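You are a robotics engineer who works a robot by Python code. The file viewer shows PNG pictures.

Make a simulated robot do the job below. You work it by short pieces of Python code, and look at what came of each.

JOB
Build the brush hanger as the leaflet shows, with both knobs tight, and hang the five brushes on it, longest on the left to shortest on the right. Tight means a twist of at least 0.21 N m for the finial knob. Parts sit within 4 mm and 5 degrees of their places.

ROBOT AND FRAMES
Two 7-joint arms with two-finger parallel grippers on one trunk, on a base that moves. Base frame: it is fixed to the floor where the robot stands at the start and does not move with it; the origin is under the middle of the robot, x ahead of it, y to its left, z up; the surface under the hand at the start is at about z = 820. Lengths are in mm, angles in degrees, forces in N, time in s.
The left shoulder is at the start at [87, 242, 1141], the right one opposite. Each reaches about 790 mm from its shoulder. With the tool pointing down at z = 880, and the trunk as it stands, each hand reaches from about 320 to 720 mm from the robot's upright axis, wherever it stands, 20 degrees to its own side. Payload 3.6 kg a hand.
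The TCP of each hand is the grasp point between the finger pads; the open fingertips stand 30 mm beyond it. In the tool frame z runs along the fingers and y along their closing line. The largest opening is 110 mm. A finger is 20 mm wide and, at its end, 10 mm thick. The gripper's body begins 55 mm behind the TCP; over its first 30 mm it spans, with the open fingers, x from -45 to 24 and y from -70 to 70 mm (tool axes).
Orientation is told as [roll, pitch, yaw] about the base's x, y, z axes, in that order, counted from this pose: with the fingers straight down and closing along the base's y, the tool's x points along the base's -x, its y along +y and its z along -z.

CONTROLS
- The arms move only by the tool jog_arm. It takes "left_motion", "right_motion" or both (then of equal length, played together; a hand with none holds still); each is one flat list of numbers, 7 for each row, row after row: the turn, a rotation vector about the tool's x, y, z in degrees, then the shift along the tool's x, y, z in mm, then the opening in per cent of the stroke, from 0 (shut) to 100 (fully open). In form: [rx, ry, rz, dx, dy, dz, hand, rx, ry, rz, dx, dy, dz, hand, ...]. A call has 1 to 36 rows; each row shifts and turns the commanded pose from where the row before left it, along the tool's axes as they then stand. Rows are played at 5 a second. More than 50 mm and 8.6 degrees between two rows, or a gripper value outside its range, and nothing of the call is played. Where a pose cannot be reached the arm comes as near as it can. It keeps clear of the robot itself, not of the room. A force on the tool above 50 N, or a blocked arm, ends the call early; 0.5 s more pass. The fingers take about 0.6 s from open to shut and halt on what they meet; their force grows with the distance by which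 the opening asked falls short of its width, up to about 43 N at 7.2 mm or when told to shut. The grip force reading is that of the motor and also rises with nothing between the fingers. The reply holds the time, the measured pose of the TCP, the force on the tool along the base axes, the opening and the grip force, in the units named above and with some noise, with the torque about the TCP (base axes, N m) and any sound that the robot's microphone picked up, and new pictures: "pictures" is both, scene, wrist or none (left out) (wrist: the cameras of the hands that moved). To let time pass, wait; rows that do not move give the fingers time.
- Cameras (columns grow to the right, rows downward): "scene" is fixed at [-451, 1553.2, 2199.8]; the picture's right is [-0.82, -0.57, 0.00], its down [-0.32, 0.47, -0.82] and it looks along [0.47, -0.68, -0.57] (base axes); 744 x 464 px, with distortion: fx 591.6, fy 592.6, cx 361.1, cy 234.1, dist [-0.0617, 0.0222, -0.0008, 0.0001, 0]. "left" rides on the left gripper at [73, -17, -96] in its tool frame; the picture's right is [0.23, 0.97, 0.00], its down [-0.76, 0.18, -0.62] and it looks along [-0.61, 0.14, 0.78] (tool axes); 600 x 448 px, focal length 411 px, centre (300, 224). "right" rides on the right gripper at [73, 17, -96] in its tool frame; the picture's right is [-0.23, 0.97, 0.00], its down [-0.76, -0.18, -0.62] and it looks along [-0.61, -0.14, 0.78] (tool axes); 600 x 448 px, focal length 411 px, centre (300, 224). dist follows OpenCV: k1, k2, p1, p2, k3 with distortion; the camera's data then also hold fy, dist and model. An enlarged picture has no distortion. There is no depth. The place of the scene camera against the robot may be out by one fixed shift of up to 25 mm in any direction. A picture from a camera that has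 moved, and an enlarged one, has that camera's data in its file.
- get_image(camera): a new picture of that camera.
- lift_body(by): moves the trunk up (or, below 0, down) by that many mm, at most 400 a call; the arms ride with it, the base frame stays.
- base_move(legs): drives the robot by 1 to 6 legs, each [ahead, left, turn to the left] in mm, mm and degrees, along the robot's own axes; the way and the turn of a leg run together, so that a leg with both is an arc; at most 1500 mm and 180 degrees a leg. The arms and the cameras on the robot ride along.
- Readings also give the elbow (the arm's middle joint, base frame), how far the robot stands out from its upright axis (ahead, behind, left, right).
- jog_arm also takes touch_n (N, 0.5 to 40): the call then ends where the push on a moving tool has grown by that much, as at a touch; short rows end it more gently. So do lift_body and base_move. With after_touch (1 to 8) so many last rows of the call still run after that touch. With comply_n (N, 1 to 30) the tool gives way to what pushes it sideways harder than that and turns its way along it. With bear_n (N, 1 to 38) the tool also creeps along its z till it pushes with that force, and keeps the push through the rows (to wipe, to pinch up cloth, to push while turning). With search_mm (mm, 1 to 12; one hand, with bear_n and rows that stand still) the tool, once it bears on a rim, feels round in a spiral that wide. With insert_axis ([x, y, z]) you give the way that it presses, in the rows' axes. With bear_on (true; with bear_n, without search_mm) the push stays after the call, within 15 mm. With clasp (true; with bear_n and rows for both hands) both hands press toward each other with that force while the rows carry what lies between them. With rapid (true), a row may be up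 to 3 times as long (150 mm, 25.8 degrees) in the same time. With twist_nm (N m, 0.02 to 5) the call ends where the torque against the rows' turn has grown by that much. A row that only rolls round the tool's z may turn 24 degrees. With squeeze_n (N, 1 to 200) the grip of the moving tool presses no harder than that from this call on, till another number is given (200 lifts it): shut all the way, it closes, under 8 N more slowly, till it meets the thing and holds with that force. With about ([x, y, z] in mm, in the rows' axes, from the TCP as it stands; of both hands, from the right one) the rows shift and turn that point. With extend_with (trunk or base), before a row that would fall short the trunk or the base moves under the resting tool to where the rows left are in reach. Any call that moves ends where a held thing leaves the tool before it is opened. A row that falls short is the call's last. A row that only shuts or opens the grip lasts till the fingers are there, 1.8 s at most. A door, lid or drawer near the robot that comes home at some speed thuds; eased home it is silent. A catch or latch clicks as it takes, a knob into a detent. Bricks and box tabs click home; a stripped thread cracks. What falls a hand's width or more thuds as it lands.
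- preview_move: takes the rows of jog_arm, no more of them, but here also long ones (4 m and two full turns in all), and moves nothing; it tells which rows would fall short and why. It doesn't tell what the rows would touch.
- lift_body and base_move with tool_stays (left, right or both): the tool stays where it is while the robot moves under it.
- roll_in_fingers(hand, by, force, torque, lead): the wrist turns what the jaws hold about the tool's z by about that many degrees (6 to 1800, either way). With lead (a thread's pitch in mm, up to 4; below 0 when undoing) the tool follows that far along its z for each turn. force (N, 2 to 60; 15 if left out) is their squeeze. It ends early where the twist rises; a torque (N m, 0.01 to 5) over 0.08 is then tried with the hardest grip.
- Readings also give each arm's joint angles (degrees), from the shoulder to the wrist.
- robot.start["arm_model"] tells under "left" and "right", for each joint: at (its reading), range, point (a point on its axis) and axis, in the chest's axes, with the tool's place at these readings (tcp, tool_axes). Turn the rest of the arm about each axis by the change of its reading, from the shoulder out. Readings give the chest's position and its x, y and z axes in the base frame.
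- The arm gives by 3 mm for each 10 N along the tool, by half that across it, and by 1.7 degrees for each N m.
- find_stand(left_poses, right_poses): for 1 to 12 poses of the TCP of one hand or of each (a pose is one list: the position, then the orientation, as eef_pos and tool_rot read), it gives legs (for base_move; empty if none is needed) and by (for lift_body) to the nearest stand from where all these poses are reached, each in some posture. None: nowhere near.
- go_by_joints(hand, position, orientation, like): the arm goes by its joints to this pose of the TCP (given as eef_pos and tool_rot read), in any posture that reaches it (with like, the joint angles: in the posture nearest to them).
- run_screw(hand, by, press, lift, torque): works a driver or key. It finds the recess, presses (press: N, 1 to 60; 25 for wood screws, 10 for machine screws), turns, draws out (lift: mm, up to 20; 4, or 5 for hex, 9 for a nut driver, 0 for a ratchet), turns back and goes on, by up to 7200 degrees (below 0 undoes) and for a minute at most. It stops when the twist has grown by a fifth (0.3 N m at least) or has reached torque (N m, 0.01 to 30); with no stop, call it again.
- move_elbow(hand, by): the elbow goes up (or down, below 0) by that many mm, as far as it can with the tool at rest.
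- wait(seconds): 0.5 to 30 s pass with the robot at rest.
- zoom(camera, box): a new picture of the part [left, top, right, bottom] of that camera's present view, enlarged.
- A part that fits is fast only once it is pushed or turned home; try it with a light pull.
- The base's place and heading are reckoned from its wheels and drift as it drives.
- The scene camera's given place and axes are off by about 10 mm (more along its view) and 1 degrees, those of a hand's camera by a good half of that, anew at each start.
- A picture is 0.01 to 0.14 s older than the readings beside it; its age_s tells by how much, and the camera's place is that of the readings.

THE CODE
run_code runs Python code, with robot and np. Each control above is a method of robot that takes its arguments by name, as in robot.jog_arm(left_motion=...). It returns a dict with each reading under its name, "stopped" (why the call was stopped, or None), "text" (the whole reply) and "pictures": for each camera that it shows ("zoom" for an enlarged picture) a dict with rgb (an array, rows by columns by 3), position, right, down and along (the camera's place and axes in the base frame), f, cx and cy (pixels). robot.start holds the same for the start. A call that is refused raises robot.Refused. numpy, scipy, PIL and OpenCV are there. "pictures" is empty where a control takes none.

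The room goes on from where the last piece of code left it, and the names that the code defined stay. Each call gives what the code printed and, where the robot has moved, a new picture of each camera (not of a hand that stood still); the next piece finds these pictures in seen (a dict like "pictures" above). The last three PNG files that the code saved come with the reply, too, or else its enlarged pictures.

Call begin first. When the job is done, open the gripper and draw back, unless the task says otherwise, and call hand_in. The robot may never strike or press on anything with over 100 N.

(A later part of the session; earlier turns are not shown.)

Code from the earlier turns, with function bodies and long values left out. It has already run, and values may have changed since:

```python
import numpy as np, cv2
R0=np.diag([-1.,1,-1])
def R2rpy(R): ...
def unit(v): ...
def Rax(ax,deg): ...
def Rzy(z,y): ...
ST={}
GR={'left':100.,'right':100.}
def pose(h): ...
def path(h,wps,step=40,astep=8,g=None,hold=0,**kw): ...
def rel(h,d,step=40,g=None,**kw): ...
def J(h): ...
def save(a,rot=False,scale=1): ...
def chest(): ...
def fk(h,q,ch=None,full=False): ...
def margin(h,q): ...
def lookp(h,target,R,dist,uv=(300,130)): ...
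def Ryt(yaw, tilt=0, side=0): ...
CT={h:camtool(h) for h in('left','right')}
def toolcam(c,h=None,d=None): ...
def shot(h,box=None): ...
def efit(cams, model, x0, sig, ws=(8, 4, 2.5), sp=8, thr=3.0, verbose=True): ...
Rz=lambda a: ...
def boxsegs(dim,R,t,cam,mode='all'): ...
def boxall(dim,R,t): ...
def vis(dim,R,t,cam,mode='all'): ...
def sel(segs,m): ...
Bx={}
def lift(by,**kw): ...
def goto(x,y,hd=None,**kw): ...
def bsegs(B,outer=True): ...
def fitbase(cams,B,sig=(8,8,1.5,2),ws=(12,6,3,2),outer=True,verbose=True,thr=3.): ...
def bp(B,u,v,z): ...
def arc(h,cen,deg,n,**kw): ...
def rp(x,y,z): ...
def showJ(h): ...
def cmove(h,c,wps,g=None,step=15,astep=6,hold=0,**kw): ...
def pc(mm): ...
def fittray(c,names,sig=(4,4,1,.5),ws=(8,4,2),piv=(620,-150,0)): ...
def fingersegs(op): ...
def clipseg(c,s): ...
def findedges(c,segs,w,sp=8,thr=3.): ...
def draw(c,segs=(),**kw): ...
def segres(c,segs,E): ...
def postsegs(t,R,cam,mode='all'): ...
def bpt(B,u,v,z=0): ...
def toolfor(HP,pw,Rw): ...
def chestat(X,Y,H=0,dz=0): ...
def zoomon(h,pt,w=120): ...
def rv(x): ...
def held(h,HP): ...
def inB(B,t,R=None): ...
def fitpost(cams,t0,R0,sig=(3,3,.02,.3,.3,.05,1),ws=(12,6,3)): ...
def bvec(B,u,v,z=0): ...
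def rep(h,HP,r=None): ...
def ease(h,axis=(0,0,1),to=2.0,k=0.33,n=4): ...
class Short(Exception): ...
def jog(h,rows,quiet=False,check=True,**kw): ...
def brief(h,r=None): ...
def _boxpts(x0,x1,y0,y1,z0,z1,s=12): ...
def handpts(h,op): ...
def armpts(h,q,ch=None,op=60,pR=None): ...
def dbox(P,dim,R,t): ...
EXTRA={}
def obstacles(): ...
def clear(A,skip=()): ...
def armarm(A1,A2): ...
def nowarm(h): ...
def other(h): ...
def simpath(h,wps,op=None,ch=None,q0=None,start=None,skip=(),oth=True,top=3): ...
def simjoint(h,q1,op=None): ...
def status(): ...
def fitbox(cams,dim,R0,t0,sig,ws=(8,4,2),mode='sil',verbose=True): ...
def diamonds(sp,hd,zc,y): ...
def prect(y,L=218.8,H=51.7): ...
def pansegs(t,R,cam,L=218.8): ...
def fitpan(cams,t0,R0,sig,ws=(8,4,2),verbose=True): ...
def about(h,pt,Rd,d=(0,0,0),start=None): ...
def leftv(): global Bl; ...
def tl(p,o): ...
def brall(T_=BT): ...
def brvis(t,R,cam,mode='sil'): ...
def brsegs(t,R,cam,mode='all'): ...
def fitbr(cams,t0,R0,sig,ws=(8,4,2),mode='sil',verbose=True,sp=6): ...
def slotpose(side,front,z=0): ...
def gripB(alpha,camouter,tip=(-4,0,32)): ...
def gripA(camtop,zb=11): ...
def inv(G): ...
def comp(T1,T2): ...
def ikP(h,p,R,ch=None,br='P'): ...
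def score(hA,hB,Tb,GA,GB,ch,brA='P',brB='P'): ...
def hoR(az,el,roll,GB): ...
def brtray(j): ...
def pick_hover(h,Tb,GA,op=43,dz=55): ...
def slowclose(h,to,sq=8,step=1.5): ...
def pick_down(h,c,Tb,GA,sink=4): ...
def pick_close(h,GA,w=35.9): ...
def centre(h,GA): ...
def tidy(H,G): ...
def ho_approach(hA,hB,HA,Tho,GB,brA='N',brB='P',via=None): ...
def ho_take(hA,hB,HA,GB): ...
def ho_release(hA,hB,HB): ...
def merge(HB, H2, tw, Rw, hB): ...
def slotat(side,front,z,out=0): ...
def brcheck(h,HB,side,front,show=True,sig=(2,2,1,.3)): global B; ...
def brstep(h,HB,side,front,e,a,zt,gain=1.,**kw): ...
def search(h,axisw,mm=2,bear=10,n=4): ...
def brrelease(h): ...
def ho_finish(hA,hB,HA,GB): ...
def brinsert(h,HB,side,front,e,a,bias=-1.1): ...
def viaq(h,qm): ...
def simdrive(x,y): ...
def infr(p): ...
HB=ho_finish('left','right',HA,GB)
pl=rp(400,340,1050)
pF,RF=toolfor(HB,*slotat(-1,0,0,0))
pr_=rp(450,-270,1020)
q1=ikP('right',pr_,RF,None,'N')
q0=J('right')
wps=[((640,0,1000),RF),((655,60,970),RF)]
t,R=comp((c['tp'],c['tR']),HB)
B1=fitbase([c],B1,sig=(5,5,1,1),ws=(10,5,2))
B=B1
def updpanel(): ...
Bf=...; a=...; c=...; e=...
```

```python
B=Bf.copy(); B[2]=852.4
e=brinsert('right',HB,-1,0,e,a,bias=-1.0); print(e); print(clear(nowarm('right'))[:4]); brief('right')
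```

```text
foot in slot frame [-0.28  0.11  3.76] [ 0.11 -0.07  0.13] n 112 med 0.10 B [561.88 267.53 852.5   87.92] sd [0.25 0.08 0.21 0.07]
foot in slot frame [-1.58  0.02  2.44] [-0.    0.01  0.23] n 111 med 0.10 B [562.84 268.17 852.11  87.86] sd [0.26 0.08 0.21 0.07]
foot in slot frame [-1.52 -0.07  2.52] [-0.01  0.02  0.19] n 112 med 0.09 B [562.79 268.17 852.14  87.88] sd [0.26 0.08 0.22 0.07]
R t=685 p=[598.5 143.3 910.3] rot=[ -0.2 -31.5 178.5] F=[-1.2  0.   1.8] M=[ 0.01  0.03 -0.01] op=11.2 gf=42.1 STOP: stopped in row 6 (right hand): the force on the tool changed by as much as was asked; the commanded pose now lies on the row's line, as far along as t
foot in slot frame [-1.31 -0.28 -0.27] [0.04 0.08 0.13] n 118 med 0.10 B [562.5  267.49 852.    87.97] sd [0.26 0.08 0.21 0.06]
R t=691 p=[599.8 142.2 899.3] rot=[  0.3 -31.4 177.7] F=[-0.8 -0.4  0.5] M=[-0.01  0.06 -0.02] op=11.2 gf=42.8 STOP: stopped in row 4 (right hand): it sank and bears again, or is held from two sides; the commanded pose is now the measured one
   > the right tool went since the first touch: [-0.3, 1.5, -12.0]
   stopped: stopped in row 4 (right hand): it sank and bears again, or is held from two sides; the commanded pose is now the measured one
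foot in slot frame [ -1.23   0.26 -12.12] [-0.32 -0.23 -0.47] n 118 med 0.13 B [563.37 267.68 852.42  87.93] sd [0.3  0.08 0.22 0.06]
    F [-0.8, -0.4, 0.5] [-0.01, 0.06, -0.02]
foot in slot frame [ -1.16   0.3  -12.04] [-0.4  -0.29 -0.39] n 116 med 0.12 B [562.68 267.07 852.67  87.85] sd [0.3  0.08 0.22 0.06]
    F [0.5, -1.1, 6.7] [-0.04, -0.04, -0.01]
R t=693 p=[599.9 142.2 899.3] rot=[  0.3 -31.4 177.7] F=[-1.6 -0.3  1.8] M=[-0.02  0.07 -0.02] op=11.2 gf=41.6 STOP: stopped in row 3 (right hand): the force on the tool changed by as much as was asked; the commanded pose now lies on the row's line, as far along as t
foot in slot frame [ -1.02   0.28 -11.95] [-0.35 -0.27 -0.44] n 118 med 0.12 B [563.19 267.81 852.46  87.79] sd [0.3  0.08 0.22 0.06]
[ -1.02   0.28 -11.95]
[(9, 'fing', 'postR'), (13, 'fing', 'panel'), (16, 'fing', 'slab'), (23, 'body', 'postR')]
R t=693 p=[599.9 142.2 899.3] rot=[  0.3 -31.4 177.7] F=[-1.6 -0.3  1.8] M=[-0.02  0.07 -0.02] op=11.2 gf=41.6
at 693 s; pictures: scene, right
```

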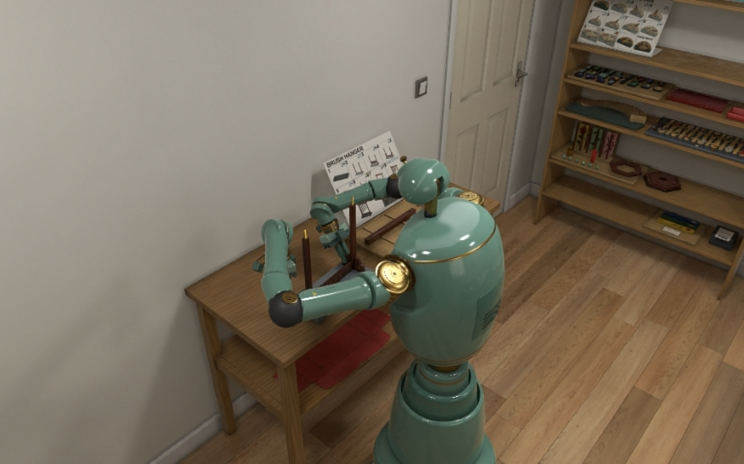

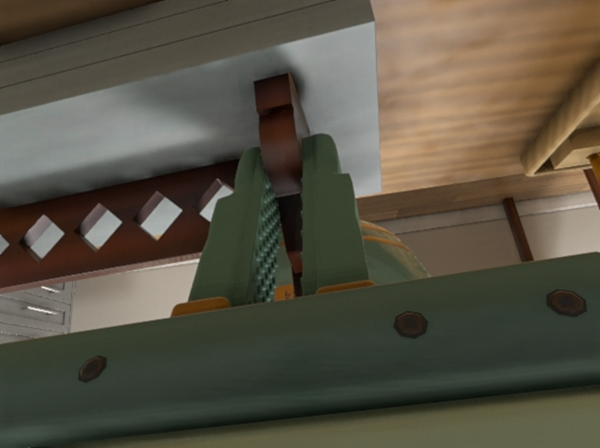

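```python
h='right'; brrelease(h); p,R=pose(h)
Rv=Ryt(90,-25); pv=lookp(h,bpt(B,-124,0,25),Rv,250,(300,110)); print(pv)
wps=[(p+[25,0,15],R),((650,55,975),R),((620,-10,1000),R),(pv+[0,-20,30],Rv),(pv,Rv)]
simpath(h,wps,op=80,top=4); path(h,wps[:2],step=20,touch_n=6); path(h,wps[2:],g=pc(80),hold=2); showJ(h)
c=shot(h); Bf=fitbase([c],B,sig=(3,3,1,.5),ws=(8,4,2))
sg=bsegs(Bf); Bo=B; B=Bf
for fr in(0,1):
    t,R=slotpose(-1,fr,-11.7); sg+=brsegs(t,R,c)
save(draw(c,sg))
```

```text
R t=697 p=[622.9 143.8 936.6] rot=[  0.3 -31.5 177.7] F=[ 0.1 -0.5 -0.5] M=[0.   0.01 0.01] op=24.3 gf=0.0 
[552.6   66.94 989.58]
sim right err 0.000 margin 24 q [  97.   52.  -82.  120. -104.   87.  128.] [(48, 'fore', 'postR'), (50, 'body', 'postR'), (52, 'fing', 'postR'), (71, 'fing', 'panel')]
R t=702 p=[652.   53.  974.7] rot=[  0.3 -31.4 177.7] F=[-0.2  0.6  0. ] M=[ 0.01 -0.03  0.02] op=24.3 gf=0.1 
R t=706 p=[548.6  65.8 987.5] rot=[ -0.2 -24.8  90.1] F=[-0.8  0.   0.7] M=[0. 0. 0.] op=80.0 gf=0.1 
   J right [  87.3   51.2  -71.3  121.  -110.8   94.   126.9] elbow [404.6, -258.5, 1103.8]
fit [561.68 265.79 852.43  87.89] n [139] med 0.17 sd [0.12 0.22 0.24 0.06]
at 706 s; pictures: scene, right, im0101.png, im0102.png
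```

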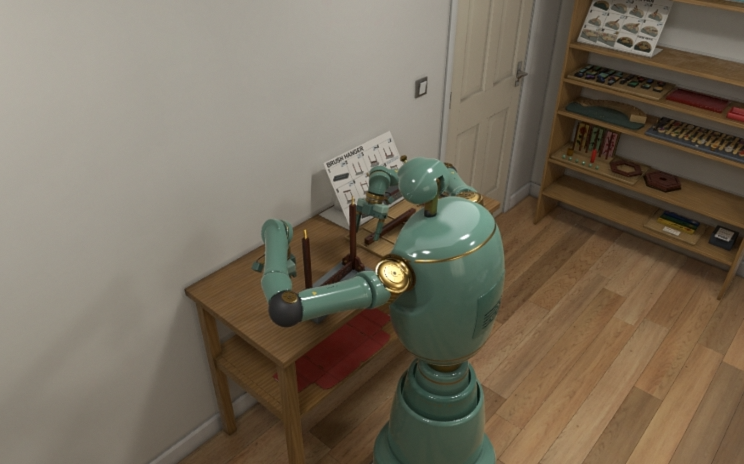

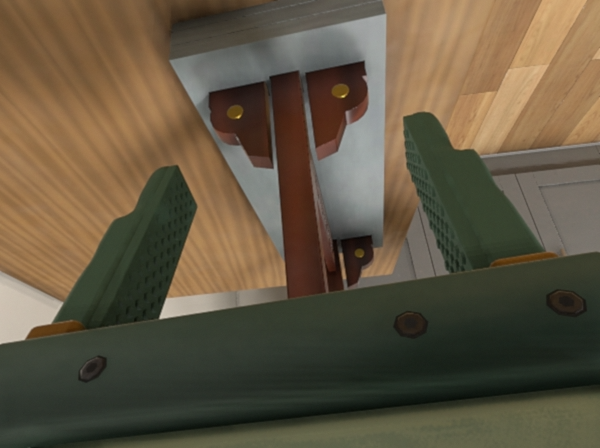

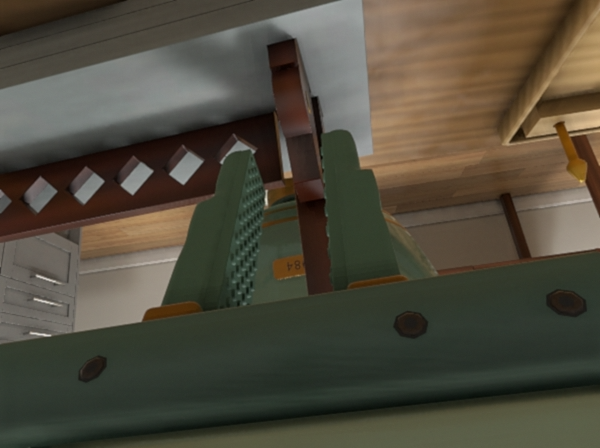

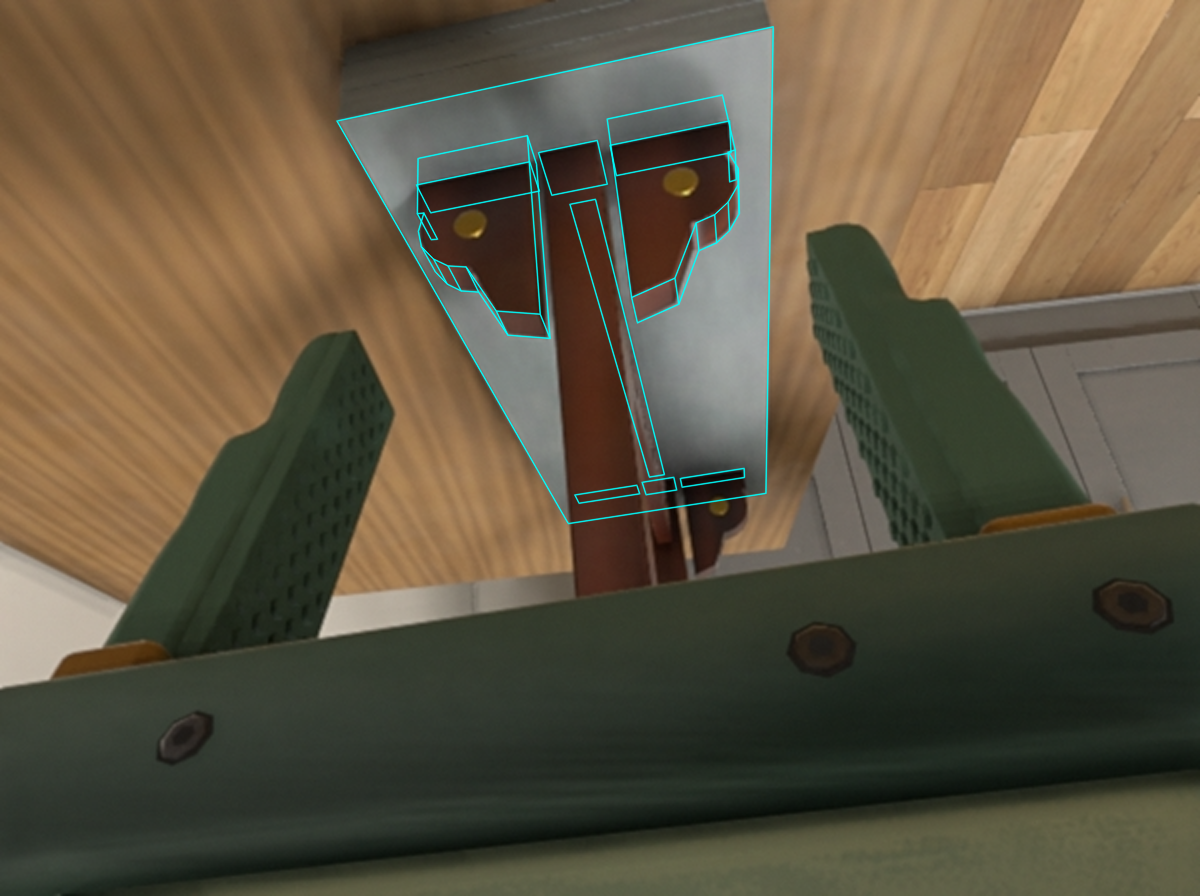

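```python
print(ST['trunk travel left (down, up)'], Bx['bar'])
updpanel()
def gripBar(alpha,camplus,u=0,deep=6):
    # bar frame: x along bar (+y world), y toward robot, z up ; alpha>0: fingers point toward +x_bar
    a=np.radians(alpha); z=np.array([np.sin(a),0,-np.cos(a)]); x=np.array([np.cos(a),0,np.sin(a)])*(1 if camplus else -1)
    tip=np.array([u,0,-deep+10*abs(np.sin(a))]); return tip-30*z,np.c_[x,np.cross(z,x),z]
Tpl=(bpt(B,0,0,1127-852.4+12),Rz(B[3])); Thi=(Tpl[0]+[0,0,55],Tpl[1]); Tbar=(np.array(Bx['bar'][:3]),Rz(Bx['bar'][3]))
for al in(0,25,45):
  for cp in(0,1):
    G=gripBar(al,cp)
    for br in 'PN':
      o=[]
      for (X,Y,dz,T) in[(80,-100,0,Tbar),(80,270,0,Thi),(80,270,100,Thi),(80,370,100,Thi),(80,370,100,Tpl)]:
        q=ikP('right',*comp(T,G),chestat(X,Y,0,dz),br); o.append(None if q is None else (round(margin('right',q)),int(q[6])))
      print(al,cp,br,o)
```

```text
[-261.0, 502.0] [ 605.9  -179.97  846.15   82.63  308.52   21.71   23.6 ]
0 0 P [(45, 15), None, (13, 22), (12, 15), (21, 15)]
0 0 N [(36, 135), (28, 110), (30, 118), (46, 114), (47, 120)]
0 1 P [(14, -158), None, (14, -147), (11, -152), (20, -152)]
0 1 N [(41, -41), (28, -69), (30, -60), (45, -65), (45, -59)]
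25 0 P [(47, -2), (12, 24), (27, 15), (20, 7), (28, 4)]
25 0 N [(40, 131), (44, 127), (43, 129), (50, 119), (46, 122)]
25 1 P [(5, 167), (13, -144), (21, -151), (17, -155), (15, -157)]
25 1 N [(47, -44), (42, -52), (47, -50), (50, -60), (46, -57)]
45 0 P [(47, -23), (24, 18), (34, 5), (24, -2), (29, -8)]
45 0 N [(47, 120), (36, 136), (40, 132), (46, 118), (43, 118)]
45 1 P [(25, 146), (25, -146), (15, -156), (13, -158), (17, 154)]
45 1 N [(47, -58), (49, -43), (48, -47), (46, -61), (43, -61)]
at 706 s; pictures: none, as the robot has not moved
```

```python
wps=[((540,-20,1030),Ryt(90,0))]; simpath('right',wps); path('right',wps)
if simdrive(-10,220)>50: goto(-10,220,0)
if simdrive(-10,-50)>50: goto(-10,-50)
Gbar=gripBar(0,0); Tbar=(np.array(Bx['bar'][:3])+[-3,-5,0],Rz(Bx['bar'][3]))
pg,Rg=comp(Tbar,Gbar); wps=[(pg+[0,-20,130],Rg)]; simpath('right',wps); path('right',wps,g=pc(90),hold=2)
c=shot('right'); save(draw(c,boxsegs(Bx['bar'][4:],Tbar[1],Tbar[0],c))); status()
```

```text
sim right err 0.000 margin 23 q [ 118.   54.  -96.  121. -114.  112.  117.] [(63, 'body', 'postR'), (72, 'fing', 'postR'), (82, 'wrist', 'postR')]
R t=707 p=[ 540.   -20.6 1033.4] rot=[ 0.1 -0.4 90. ] F=[ 0.1  0.  -0.2] M=[-0.01  0.   -0.04] op=80.0 gf=0.0 
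simdrive [(78, 'left', 'body', 'postL'), (93, 'left', 'wrist', 'postL'), (107, 'right', 'wrist', 'postR')]
drive [-7.1, 222.8, -0.1] None t 708.8
simdrive [(101, 'left', 'body', 'postL'), (113, 'left', 'wrist', 'postL'), (116, 'right', 'body', 'postR')]
drive [-5.8, -48.6, 0.4] None t 711.2
sim right err 0.000 margin 29 q [ 113.   23. -104.   68. -109.  104.  108.] [(108, 'fing', 'pegs'), (131, 'fing', 'leaflet'), (150, 'fing', 'table')]
R t=713 p=[ 602.1 -206.   999.8] rot=[-0.1  0.2 82.9] F=[ 0.5 -0.2  0.6] M=[ 0.01 -0.01  0.01] op=89.9 gf=0.0 
L t=713 p=[ 398.2  291.5 1048.2] rot=[  -0.2   -0.2 -108.6] F=[-0.3  0.1 -0.6] M=[0.02 0.01 0.03] op=52.1 gf=0.1 
   J left [ 130.1   72.7 -105.3  121.3 -116.2  119.5   79.1] elbow [183.8, 485.3, 1199.4]
   clear [(123, 'cam', 'postL'), (128, 'body', 'postL'), (134, 'wrist', 'postL')]
R t=713 p=[ 602.1 -206.   999.8] rot=[-0.1  0.2 82.9] F=[ 0.5 -0.2  0.6] M=[ 0.01 -0.01  0.01] op=89.9 gf=0.0 
   J right [ 104.9   24.   -89.1   68.6 -125.7  115.   103.7] elbow [375.8, -390.8, 1169.8]
   clear [(123, 'fing', 'pegs'), (127, 'fing', 'leaflet'), (150, 'fing', 'table')]
   arms [(363, 'upper', 'upper'), (403, 'body', 'body')] robot [-5.9, -48.2, 0.4] [59.8, -47.7, 1149.6]
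at 713 s; pictures: scene, right, left, im0103.png
```

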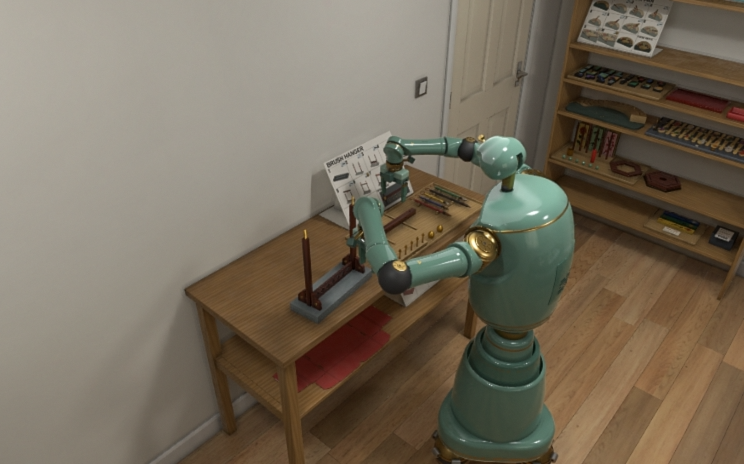

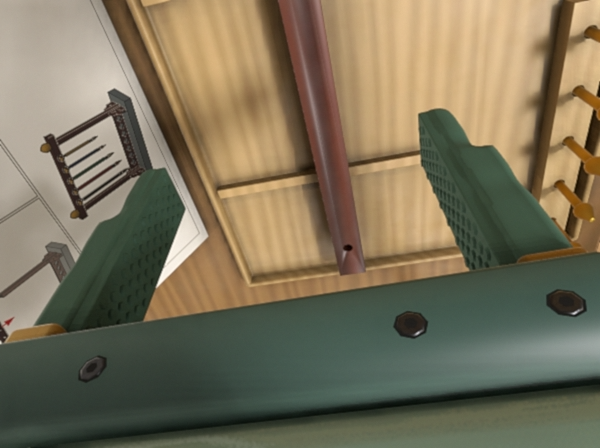

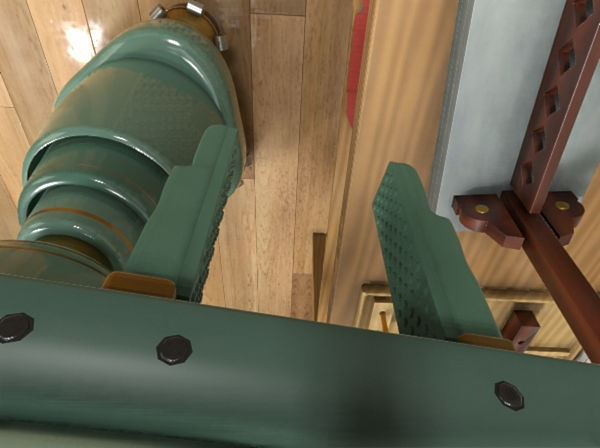

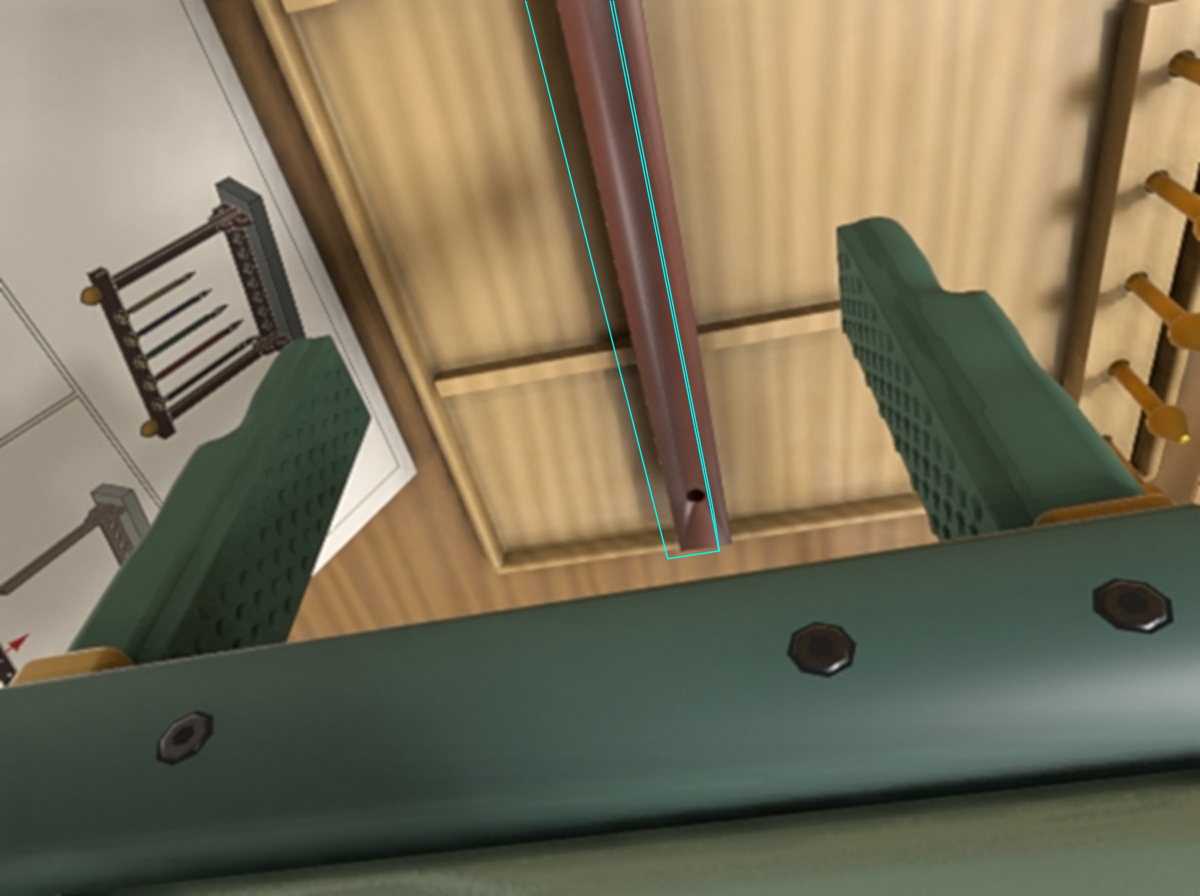

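```python
BD3=np.array(Bx['bar'][4:])
def fitbar(cams,T,sig=(5,5,.7,0,0,1),ws=(10,5,2.5),verbose=True,mode='sil',sp=8):
    V=[vis(BD3,T[1],T[0],c,mode) for c in cams]
    ps=lambda x:(T[0]+T[1]@x[:3],T[1]@rv(x[3:6]))
    return ps(efit(cams,lambda x,i:sel(boxall(BD3,*ps(x)[::-1]),V[i]),np.zeros(6),sig,ws,verbose=verbose,sp=sp))
T0=(Tbar[0]+[-8,0,0],Tbar[1]); c1=c; T1=fitbar([c1],T0)
hl=T1[0]+T1[1]@[124.3,0,11.8]; _,z1=zoomon('right',hl,100)
rel('right',[-20,-170,-30],hold=2,quiet=True); c2=shot('right'); hr=T1[0]+T1[1]@[-124.3,0,11.8]; _,z2=zoomon('right',hr,100)
T1=fitbar([c1,c2],T1); print(T1[0],R2rpy(T1[1]@R0))
def circ(p,R,r,n=24):
    P=[p+R@[r*np.cos(a),r*np.sin(a),0] for a in np.linspace(0,2*np.pi,n+1)]; return [(P[i],P[i+1]) for i in range(n)]
def barsegs(T,c): return boxsegs(BD3,T[1],T[0],c)+sum([circ(T[0]+T[1]@[s*124.3,0,11.8],T[1],3.25) for s in(-1,1)],[])
save(draw(c2,barsegs(T1,c2))); save(np.hstack([draw(z,barsegs(T1,z),scale=1) for z in(z1,z2)]))
```

```text
fit [-2.25 -0.59  0.45  0.    0.   -0.6 ] n [71] med 0.19 sd [0.84 0.09 0.64 0.07]
fit [-2.63 -0.17  0.33  0.    0.    0.18] n [71, 47] med 0.31 sd [0.39 0.07 0.61 0.04]
[ 595.   -189.91  846.93] [ 0.    0.   82.22]
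at 714 s; pictures: scene, right, im0104.png, im0105.png
```

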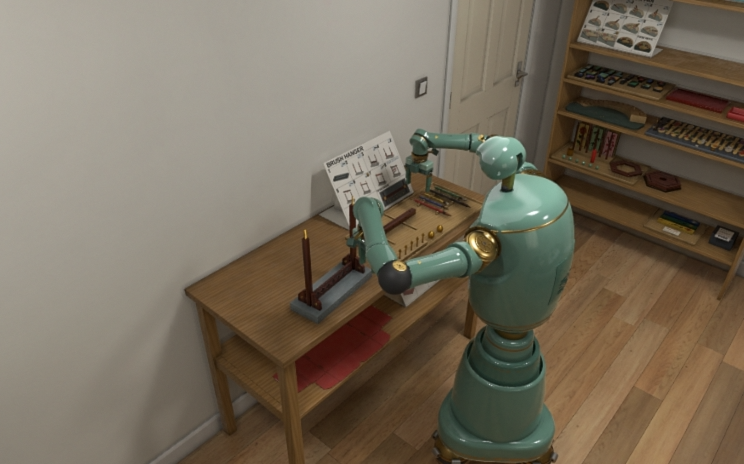

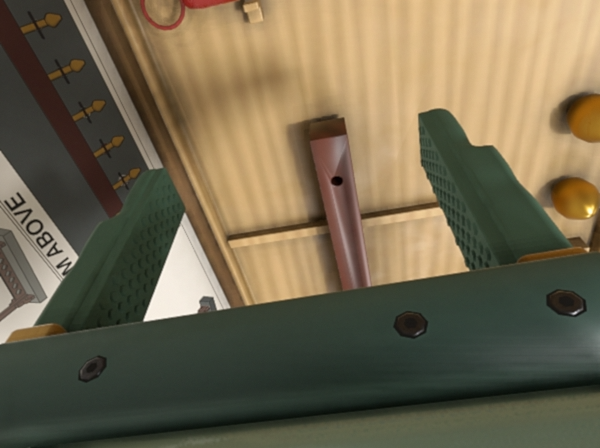

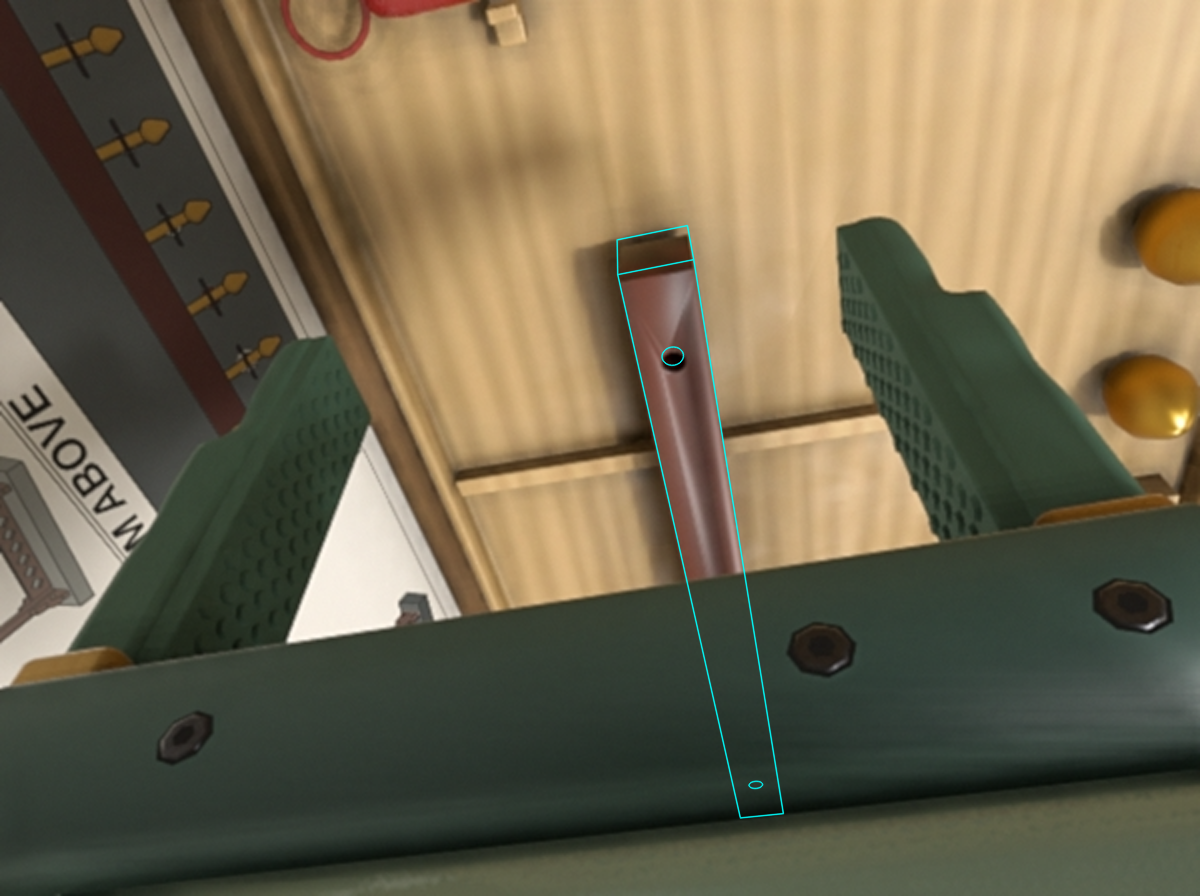

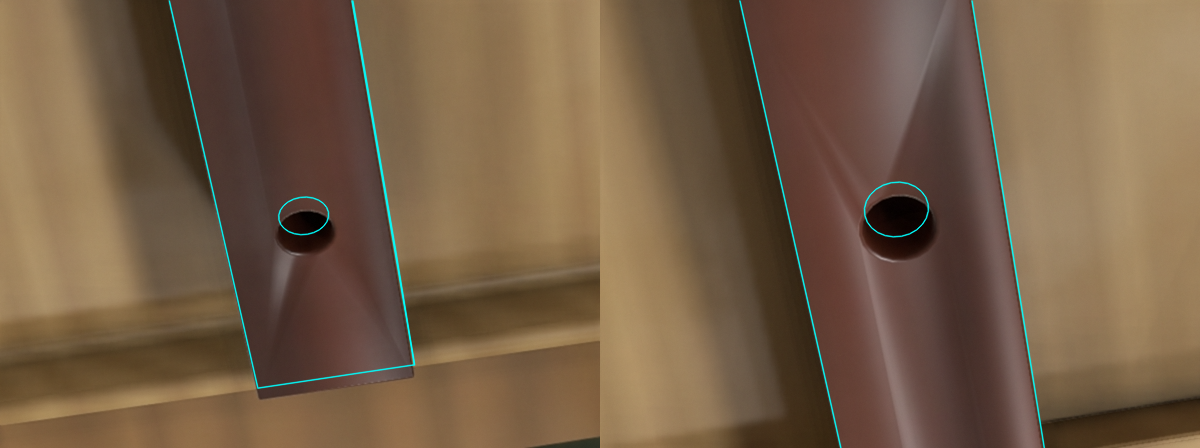

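```python
T1=(T1[0]+T1[1]@[2.1,0,0],T1[1]); Gbar=gripBar(0,0,deep=10); pg,Rg=comp(T1,Gbar); h='right'
path(h,[(pg+[0,0,70],Rg),(pg+[0,0,40],Rg)],g=pc(42),hold=2,quiet=True)
c=shot(h); T2=fitbar([c],T1,sig=(0,3,0.3,0,0,.3)); pg,Rg=comp(T2,Gbar)
cmove(h,c,[(pg+[0,0,20],Rg),(pg,Rg)],step=6,touch_n=4,hold=2)
c=shot(h); T2=fitbar([c],T2,sig=(0,3,0.3,0,0,.3)); off=(comp(inv((c['tp'],c['tR'])),T2)[0]); print('bar in tool',off)
if abs(off[1])>.7: jog(h,[[0,0,0,0,off[1],0,GR[h]],[0]*6+[GR[h]]],quiet=True)
jog(h,[[0]*6+[0]]*2,squeeze_n=7); jog(h,[[0]*6+[0]]*2,squeeze_n=200)
rel(h,[0,0,20],step=6,touch_n=8); rel(h,[0,0,80],step=25,hold=3)
tc=toolcam(shot(h)); Hbar=fitbar([tc],inv(Gbar),sig=(0,1,1,0,1,.5)); save(draw(tc,barsegs(Hbar,tc))); print(Hbar)
```

```text
fit [ 0.   -0.26 -0.15  0.    0.   -0.21] n [69] med 0.19 sd [0.06 0.28 0.06]
R t=719 p=[ 594.2 -187.5  864.9] rot=[-0.3 -0.1 82.3] F=[-0.1  0.4 -1.3] M=[0.01 0.01 0.  ] op=42.0 gf=0.0 
fit [ 0.    0.91 -0.43  0.    0.    0.  ] n [69] med 0.25 sd [0.07 0.23 0.07]
bar in tool [-0.15 -0.12 18.52]
R t=721 p=[ 595.  -186.7  865.1] rot=[-0.3  0.  82.3] F=[1.3 0.5 2.5] M=[ 0.    0.03 -0.04] op=21.9 gf=8.0 
R t=721 p=[ 594.6 -187.   865.1] rot=[-0.3  0.  82.3] F=[-0.1  0.8  2. ] M=[-0.13  0.03  0.02] op=21.5 gf=41.8 
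R t=723 p=[ 594.3 -187.5  885.1] rot=[-0.2  0.  82.3] F=[ 0.7 -0.6 -1.9] M=[ 0.   -0.01  0.03] op=21.5 gf=41.2 
R t=724 p=[ 593.7 -189.7  967. ] rot=[-0.3  0.  82.3] F=[-0.5 -0.8 -1.9] M=[ 0.04 -0.02  0.  ] op=21.5 gf=41.2 
fit [ 0.   -0.13 -1.39  0.    0.59 -0.34] n [47] med 0.06 sd [0.09 0.31 0.19 0.1 ]
(array([ 0.  , -0.13, 21.39]), array([[-1.  , -0.01, -0.01],
       [-0.01,  1.  , -0.  ],
       [ 0.01,  0.  , -1.  ]]))
at 724 s; pictures: scene, right, im0106.png
```

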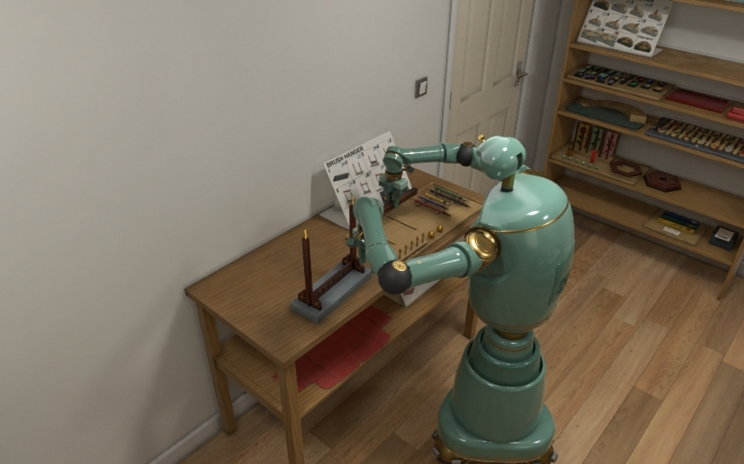

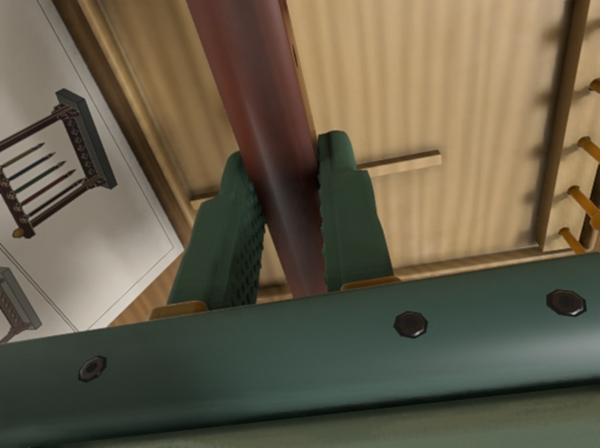

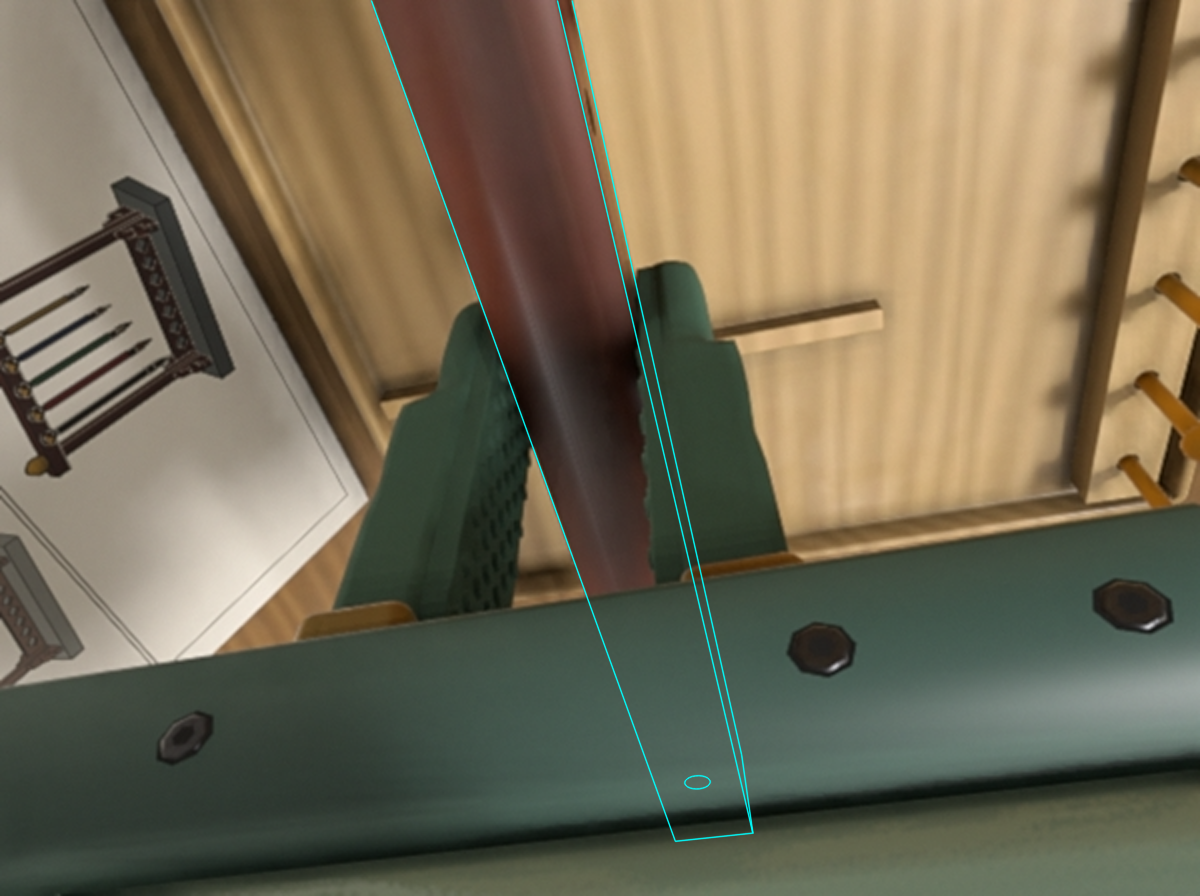

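```python
wps=[(rp(520,-140,1010),Ryt(88,0)),(rp(460,-150,1030),Ryt(88,0))]; simpath('right',wps); path('right',wps); showJ('right')
lift(200)
if simdrive(-10,300)>50: goto(-10,300,0)
status()
```

```text
sim right err 0.000 margin 35 q [ 118.   38.  -98.  109. -110.  107.  128.] [(101, 'fing', 'pegs'), (131, 'fing', 'table'), (152, 'body', 'pegs')]
R t=726 p=[ 455.  -191.8 1032.7] rot=[ 0.2  0.1 88. ] F=[ 0.4  0.4 -1.9] M=[0.01 0.03 0.  ] op=21.5 gf=41.3 
   J right [ 107.1   37.7  -83.8  109.4 -123.2  121.3  123. ] elbow [341.5, -455.4, 1178.3]
lift 200 None [   9.2  -46.4 1349.2] bow 2.4 [-463.0, 300.0] [ 396.7  291.7 1248.1] [ 458.2 -194.  1228.4] [519.0, 303.0, 584.0, 456.0]
simdrive [(80, 'right', 'fing', 'postR'), (115, 'right', 'body', 'postR'), (135, 'left', 'fing', 'postL')]
drive [-9.4, 296.6, 0.3] None t 731.5
L t=732 p=[ 389.7  638.  1249.3] rot=[  -0.3   -0.2 -107.9] F=[ 0.6  0.2 -0.5] M=[ 0.   -0.01 -0.01] op=52.1 gf=0.1 
   J left [ 100.2   66.1  -82.8  110.  -127.6  128.4   70.4] elbow [168.4, 814.6, 1372.7]
   clear [(261, 'body', 'postL'), (263, 'fing', 'postL'), (314, 'wrist', 'postL')]
R t=732 p=[ 453.7  153.7 1228.9] rot=[-0.1 -0.2 88.5] F=[ 0.3 -1.2 -1.2] M=[ 0.03  0.04 -0.01] op=21.5 gf=41.3 
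   J right [  99.9   33.9  -87.6   96.9 -122.6  117.7  116. ] elbow [299.8, -89.1, 1388.7]
   clear [(81, 'fing', 'postR'), (117, 'body', 'postR'), (168, 'wrist', 'postR')]
   arms [(363, 'upper', 'upper'), (379, 'body', 'body')] robot [-9.4, 296.6, 0.3] [5.0, 296.9, 1348.2]
at 731 s; pictures: scene, right, left
```

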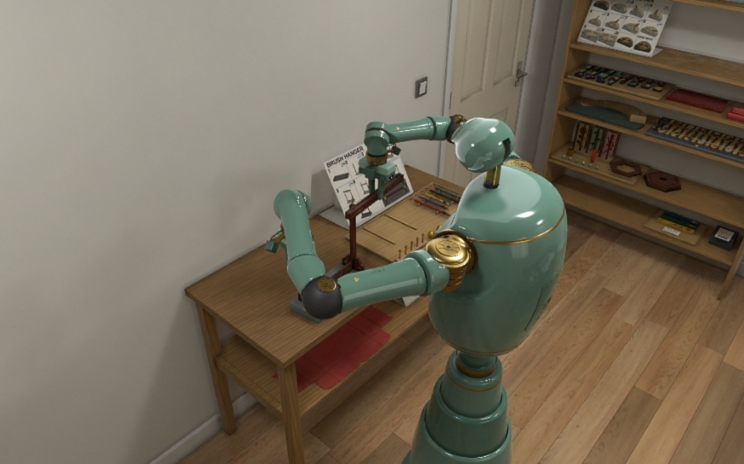

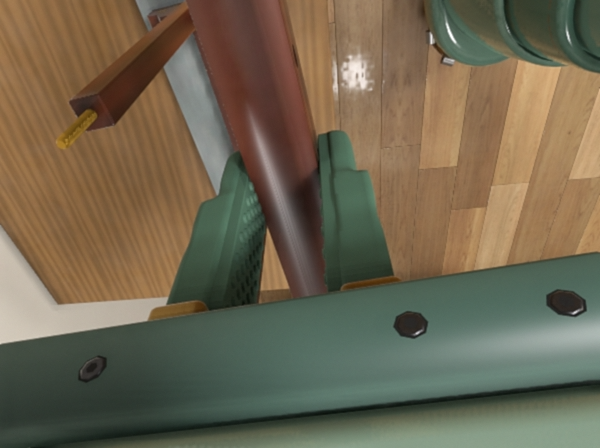

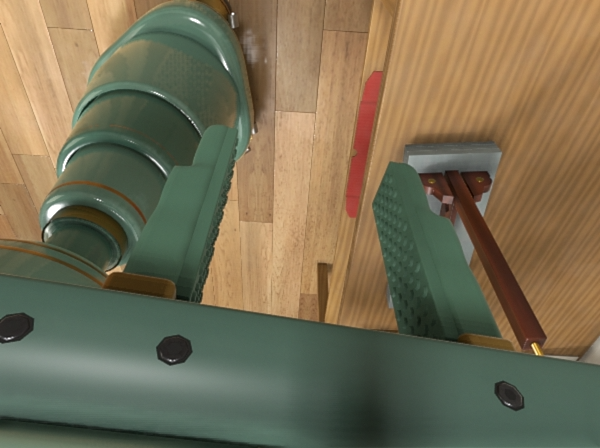

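```python
def camat(h,cp,target,roll,uv=(300,150)):
    t,Rc=CT[h]; d=unit(np.array(target,float)-cp); dc=unit([(uv[0]-300)/411,(uv[1]-224)/411,1])
    # roll 0: picture's down points to world up (camera on top of the hand)
    up=np.array([0,0,1.]) if abs(d[2])<.95 else np.array([1.,0,0])
    a=Rzy(d,Rax(d,roll)@up); b=Rzy(dc,[0,1,0]); Rw=a@b.T; R=Rw@Rc.T
    return np.array(cp,float)-R@t,R
def selfclear(A,ch=None):
    cp,cR=ch or chest(); a=cp+cR@[0,0,-250]; b=cp+cR@[0,0,20]; best=999
    for k,(P,r) in A.items():
        if k=='upper': continue
        s=np.clip((P-a)@(b-a)/((b-a)@(b-a)),0,1); best=min(best,(np.linalg.norm(P-a-s[:,None]*(b-a),axis=1)-r-190).min())
    return round(best)
def findview(h,cp,target,rolls=range(0,360,30),uvs=((300,150),),brs='PN',op=110,ch=None,oth=None,top=4,show=True):
    res=[]; A2=oth or nowarm(other(h))
    for roll in rolls:
      for uv in uvs:
        p,R=camat(h,np.array(cp,float),target,roll,uv)
        for br in brs:
            q=ikP(h,p,R,ch,br)
            if q is None: continue
            A=armpts(h,q,ch,op,(p,R)); res.append((min(round(margin(h,q)),clear(A)[0][0],armarm(A,A2)[0][0],selfclear(A,ch)),roll,uv,br,np.round(q),round(margin(h,q)),clear(A)[0],armarm(A,A2)[0][0],selfclear(A,ch),p,R))
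    res.sort(key=lambda r:-r[0])
    if show:
        for r in res[:top]: print('  ',*r[:9],np.round(r[9]))
    return res
SL=bpt(B,124.3,0,310); SR=bpt(B,-124.3,0,310); SM=(SL+SR)/2
Thi=(bpt(B,0,0,310+12+12),Rz(B[3])); pr_,Rr_=toolfor(Hbar,*Thi); qr=ikP('right',pr_,Rr_,None,'N'); print(np.round(qr),margin('right',qr)); A2=armpts('right',qr,None,22,(pr_,Rr_))
for cp,tg in[((300,400,1130),SM),((300,300,1120),SM),((540,620,1140),SM)]:
    print(cp); findview('left',cp,tg,oth=A2)
print(J('left'))
```

```text
[ 103.    1. -103.   46. -107.  106.  102.] 23.801443342908126
(300, 400, 1130)
   45 180 (300, 150) P [ 43.  30. -96.  99. -71. -88. -39.] 45 (100, 'fing', 'postL') 135 69 [ 408.  345. 1123.]
   42 210 (300, 150) P [ 42.  38. -89. 102. -90. -66. -62.] 42 (107, 'fing', 'postL') 125 96 [ 413.  354. 1126.]
   36 240 (300, 150) P [ 50.  46. -92. 108. -94. -50. -89.] 36 (123, 'fing', 'postL') 109 96 [ 415.  361. 1133.]
   27 270 (300, 150) P [  60.   51.  -97.  117.  -80.  -33. -131.] 27 (103, 'fing', 'postL') 104 96 [ 415.  364. 1143.]
(300, 300, 1120)
   44 210 (300, 150) P [ 41.  21. -92.  94. -68. -85. -82.] 44 (121, 'fing', 'postL') 111 56 [ 422.  294. 1122.]
   38 240 (300, 150) P [  52.   29. -101.  106.  -58.  -75. -117.] 38 (139, 'fing', 'postL') 96 59 [ 421.  302. 1129.]
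   27 270 (300, 150) P [  75.   29. -120.  117.  -30.  -83. -144.] 27 (116, 'fing', 'postL') 89 56 [ 420.  305. 1139.]
   8 300 (300, 150) P [ 100.   14. -139.  126.    7. -100. -152.] 8 (101, 'fing', 'postL') 95 38 [ 418.  302. 1149.]
(540, 620, 1140)
   62 30 (300, 150) N [ 56.  50. -55.  82. -68.  61.  49.] 62 (77, 'fing', 'postL') 169 268 [ 537.  501. 1165.]
   61 0 (300, 150) N [ 70.  42. -67.  63. -68.  84.  60.] 61 (75, 'fing', 'postL') 181 260 [ 547.  502. 1168.]
   54 60 (300, 150) N [ 43.  51. -46.  90. -59.  43.  21.] 54 (80, 'fing', 'postL') 164 262 [ 530.  500. 1158.]
   49 150 (300, 150) P [  61.   36.  -95.   51. -113.  -96.   92.] 49 (80, 'fing', 'postL') 183 233 [ 537.  499. 1130.]
[ 100.2   66.1  -82.8  110.  -127.6  128.4   70.4]
at 731 s; pictures: none, as the robot has not moved
```

```python
if simdrive(45,280)>30: goto(45,280)
qr=ikP('right',pr_,Rr_,None,'N'); print(np.round(qr),margin('right',qr)); A2=armpts('right',qr,None,22,(pr_,Rr_))
rE=findview('left',(520,640,1120),SM,oth=A2,rolls=(120,150,180,210,0,30,60,90),top=8)
rF=findview('left',(310,400,1110),SM,oth=A2,rolls=(150,180,210,240),top=3)
for r in rE[:8]: print(r[1],r[3],end=' '); simjoint('left',r[4],110)
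```

```text
simdrive [(39, 'right', 'fing', 'postR'), (110, 'right', 'body', 'postR'), (151, 'right', 'wrist', 'postR')]
drive [45.5, 280.7, 0.6] None t 733.2
[ 105.    8. -101.   68. -107.  103.  119.] 30.540318391335987
   60 0 (300, 150) N [ 57.  58. -60.  84. -62.  75.  64.] 60 (95, 'fing', 'postL') 209 277 [ 533.  524. 1154.]
   52 150 (300, 150) P [  55.   49.  -95.   70. -111.  -95.   82.] 52 (100, 'fing', 'postL') 207 259 [ 523.  518. 1116.]
   49 120 (300, 150) P [  58.   60.  -98.   88. -114.  -71.   92.] 49 (95, 'fing', 'postL') 193 260 [ 516.  518. 1123.]
   46 30 (300, 150) N [ 44.  64. -52.  98. -55.  51.  45.] 46 (97, 'fing', 'postL') 198 277 [ 523.  522. 1151.]
   44 90 (300, 150) P [  67.   67. -103.  100. -120.  -48.  113.] 44 (94, 'fing', 'postL') 187 269 [ 513.  519. 1133.]
   41 180 (300, 150) P [  53.   36.  -87.   45. -109. -123.   80.] 41 (105, 'fing', 'postL') 217 224 [ 534.  519. 1113.]
   20 60 (300, 150) P [  94.   68. -127.  104. -130.  -38.  149.] 20 (99, 'fing', 'postL') 191 273 [ 516.  521. 1143.]
   8 0 (300, 150) P [ 105.   55. -133.   84. -156.  -64. -110.] 8 (95, 'fing', 'postL') 209 277 [ 533.  524. 1154.]
   43 180 (300, 150) P [  42.   32. -101.  101.  -73.  -98.  -35.] 43 (91, 'fing', 'postL') 131 49 [ 418.  343. 1112.]
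   40 210 (300, 150) P [ 44.  40. -99. 104. -88. -80. -60.] 40 (100, 'fing', 'postL') 129 61 [ 422.  352. 1114.]
   33 240 (300, 150) P [ 45.  49. -95. 111. -99. -58. -88.] 33 (116, 'fing', 'postL') 113 61 [ 424.  359. 1122.]
0 N simjoint [(84, 'fing', 'postL'), (153, 'body', 'postL'), (202, 'wrist', 'postL'), (318, 'fing', 'other body')] [ 445.45  522.68 1157.13] [ 533.29  622.86 1248.1 ]
150 P simjoint [(75, 'fing', 'postL'), (117, 'body', 'postL'), (152, 'fore', 'table'), (171, 'wrist', 'postL')] [ 445.45  517.5  1117.77] [ 669.94  622.86 1248.1 ]
120 P simjoint [(84, 'fing', 'postL'), (125, 'body', 'postL'), (178, 'wrist', 'postL'), (198, 'fore', 'table')] [ 445.45  523.55 1121.8 ] [ 624.05  623.51 1248.1 ]
30 N simjoint [(72, 'fing', 'postL'), (144, 'body', 'postL'), (195, 'wrist', 'postL'), (290, 'fing', 'other body')] [ 445.45  507.76 1152.72] [ 522.04  622.86 1248.1 ]
90 P simjoint [(91, 'fing', 'postL'), (136, 'body', 'postL'), (186, 'wrist', 'postL'), (316, 'fing', 'other body')] [ 445.45  519.28 1128.84] [ 595.24  625.26 1248.1 ]
180 P simjoint [(77, 'fing', 'postL'), (124, 'body', 'postL'), (133, 'fore', 'table'), (137, 'wrist', 'table')] [ 445.45  517.91 1112.04] [ 725.17  622.86 1248.1 ]
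60 P simjoint [(100, 'fing', 'postL'), (156, 'body', 'postL'), (197, 'wrist', 'postL'), (322, 'fing', 'other body')] [ 445.45  522.73 1141.5 ] [ 595.32  631.86 1248.1 ]
0 P simjoint [(72, 'fing', 'postL'), (140, 'body', 'postL'), (148, 'cam', 'postL'), (198, 'wrist', 'postL')] [ 445.45  521.21 1157.72] [ 671.85  642.9  1248.1 ]
at 733 s; pictures: scene, right, left
```

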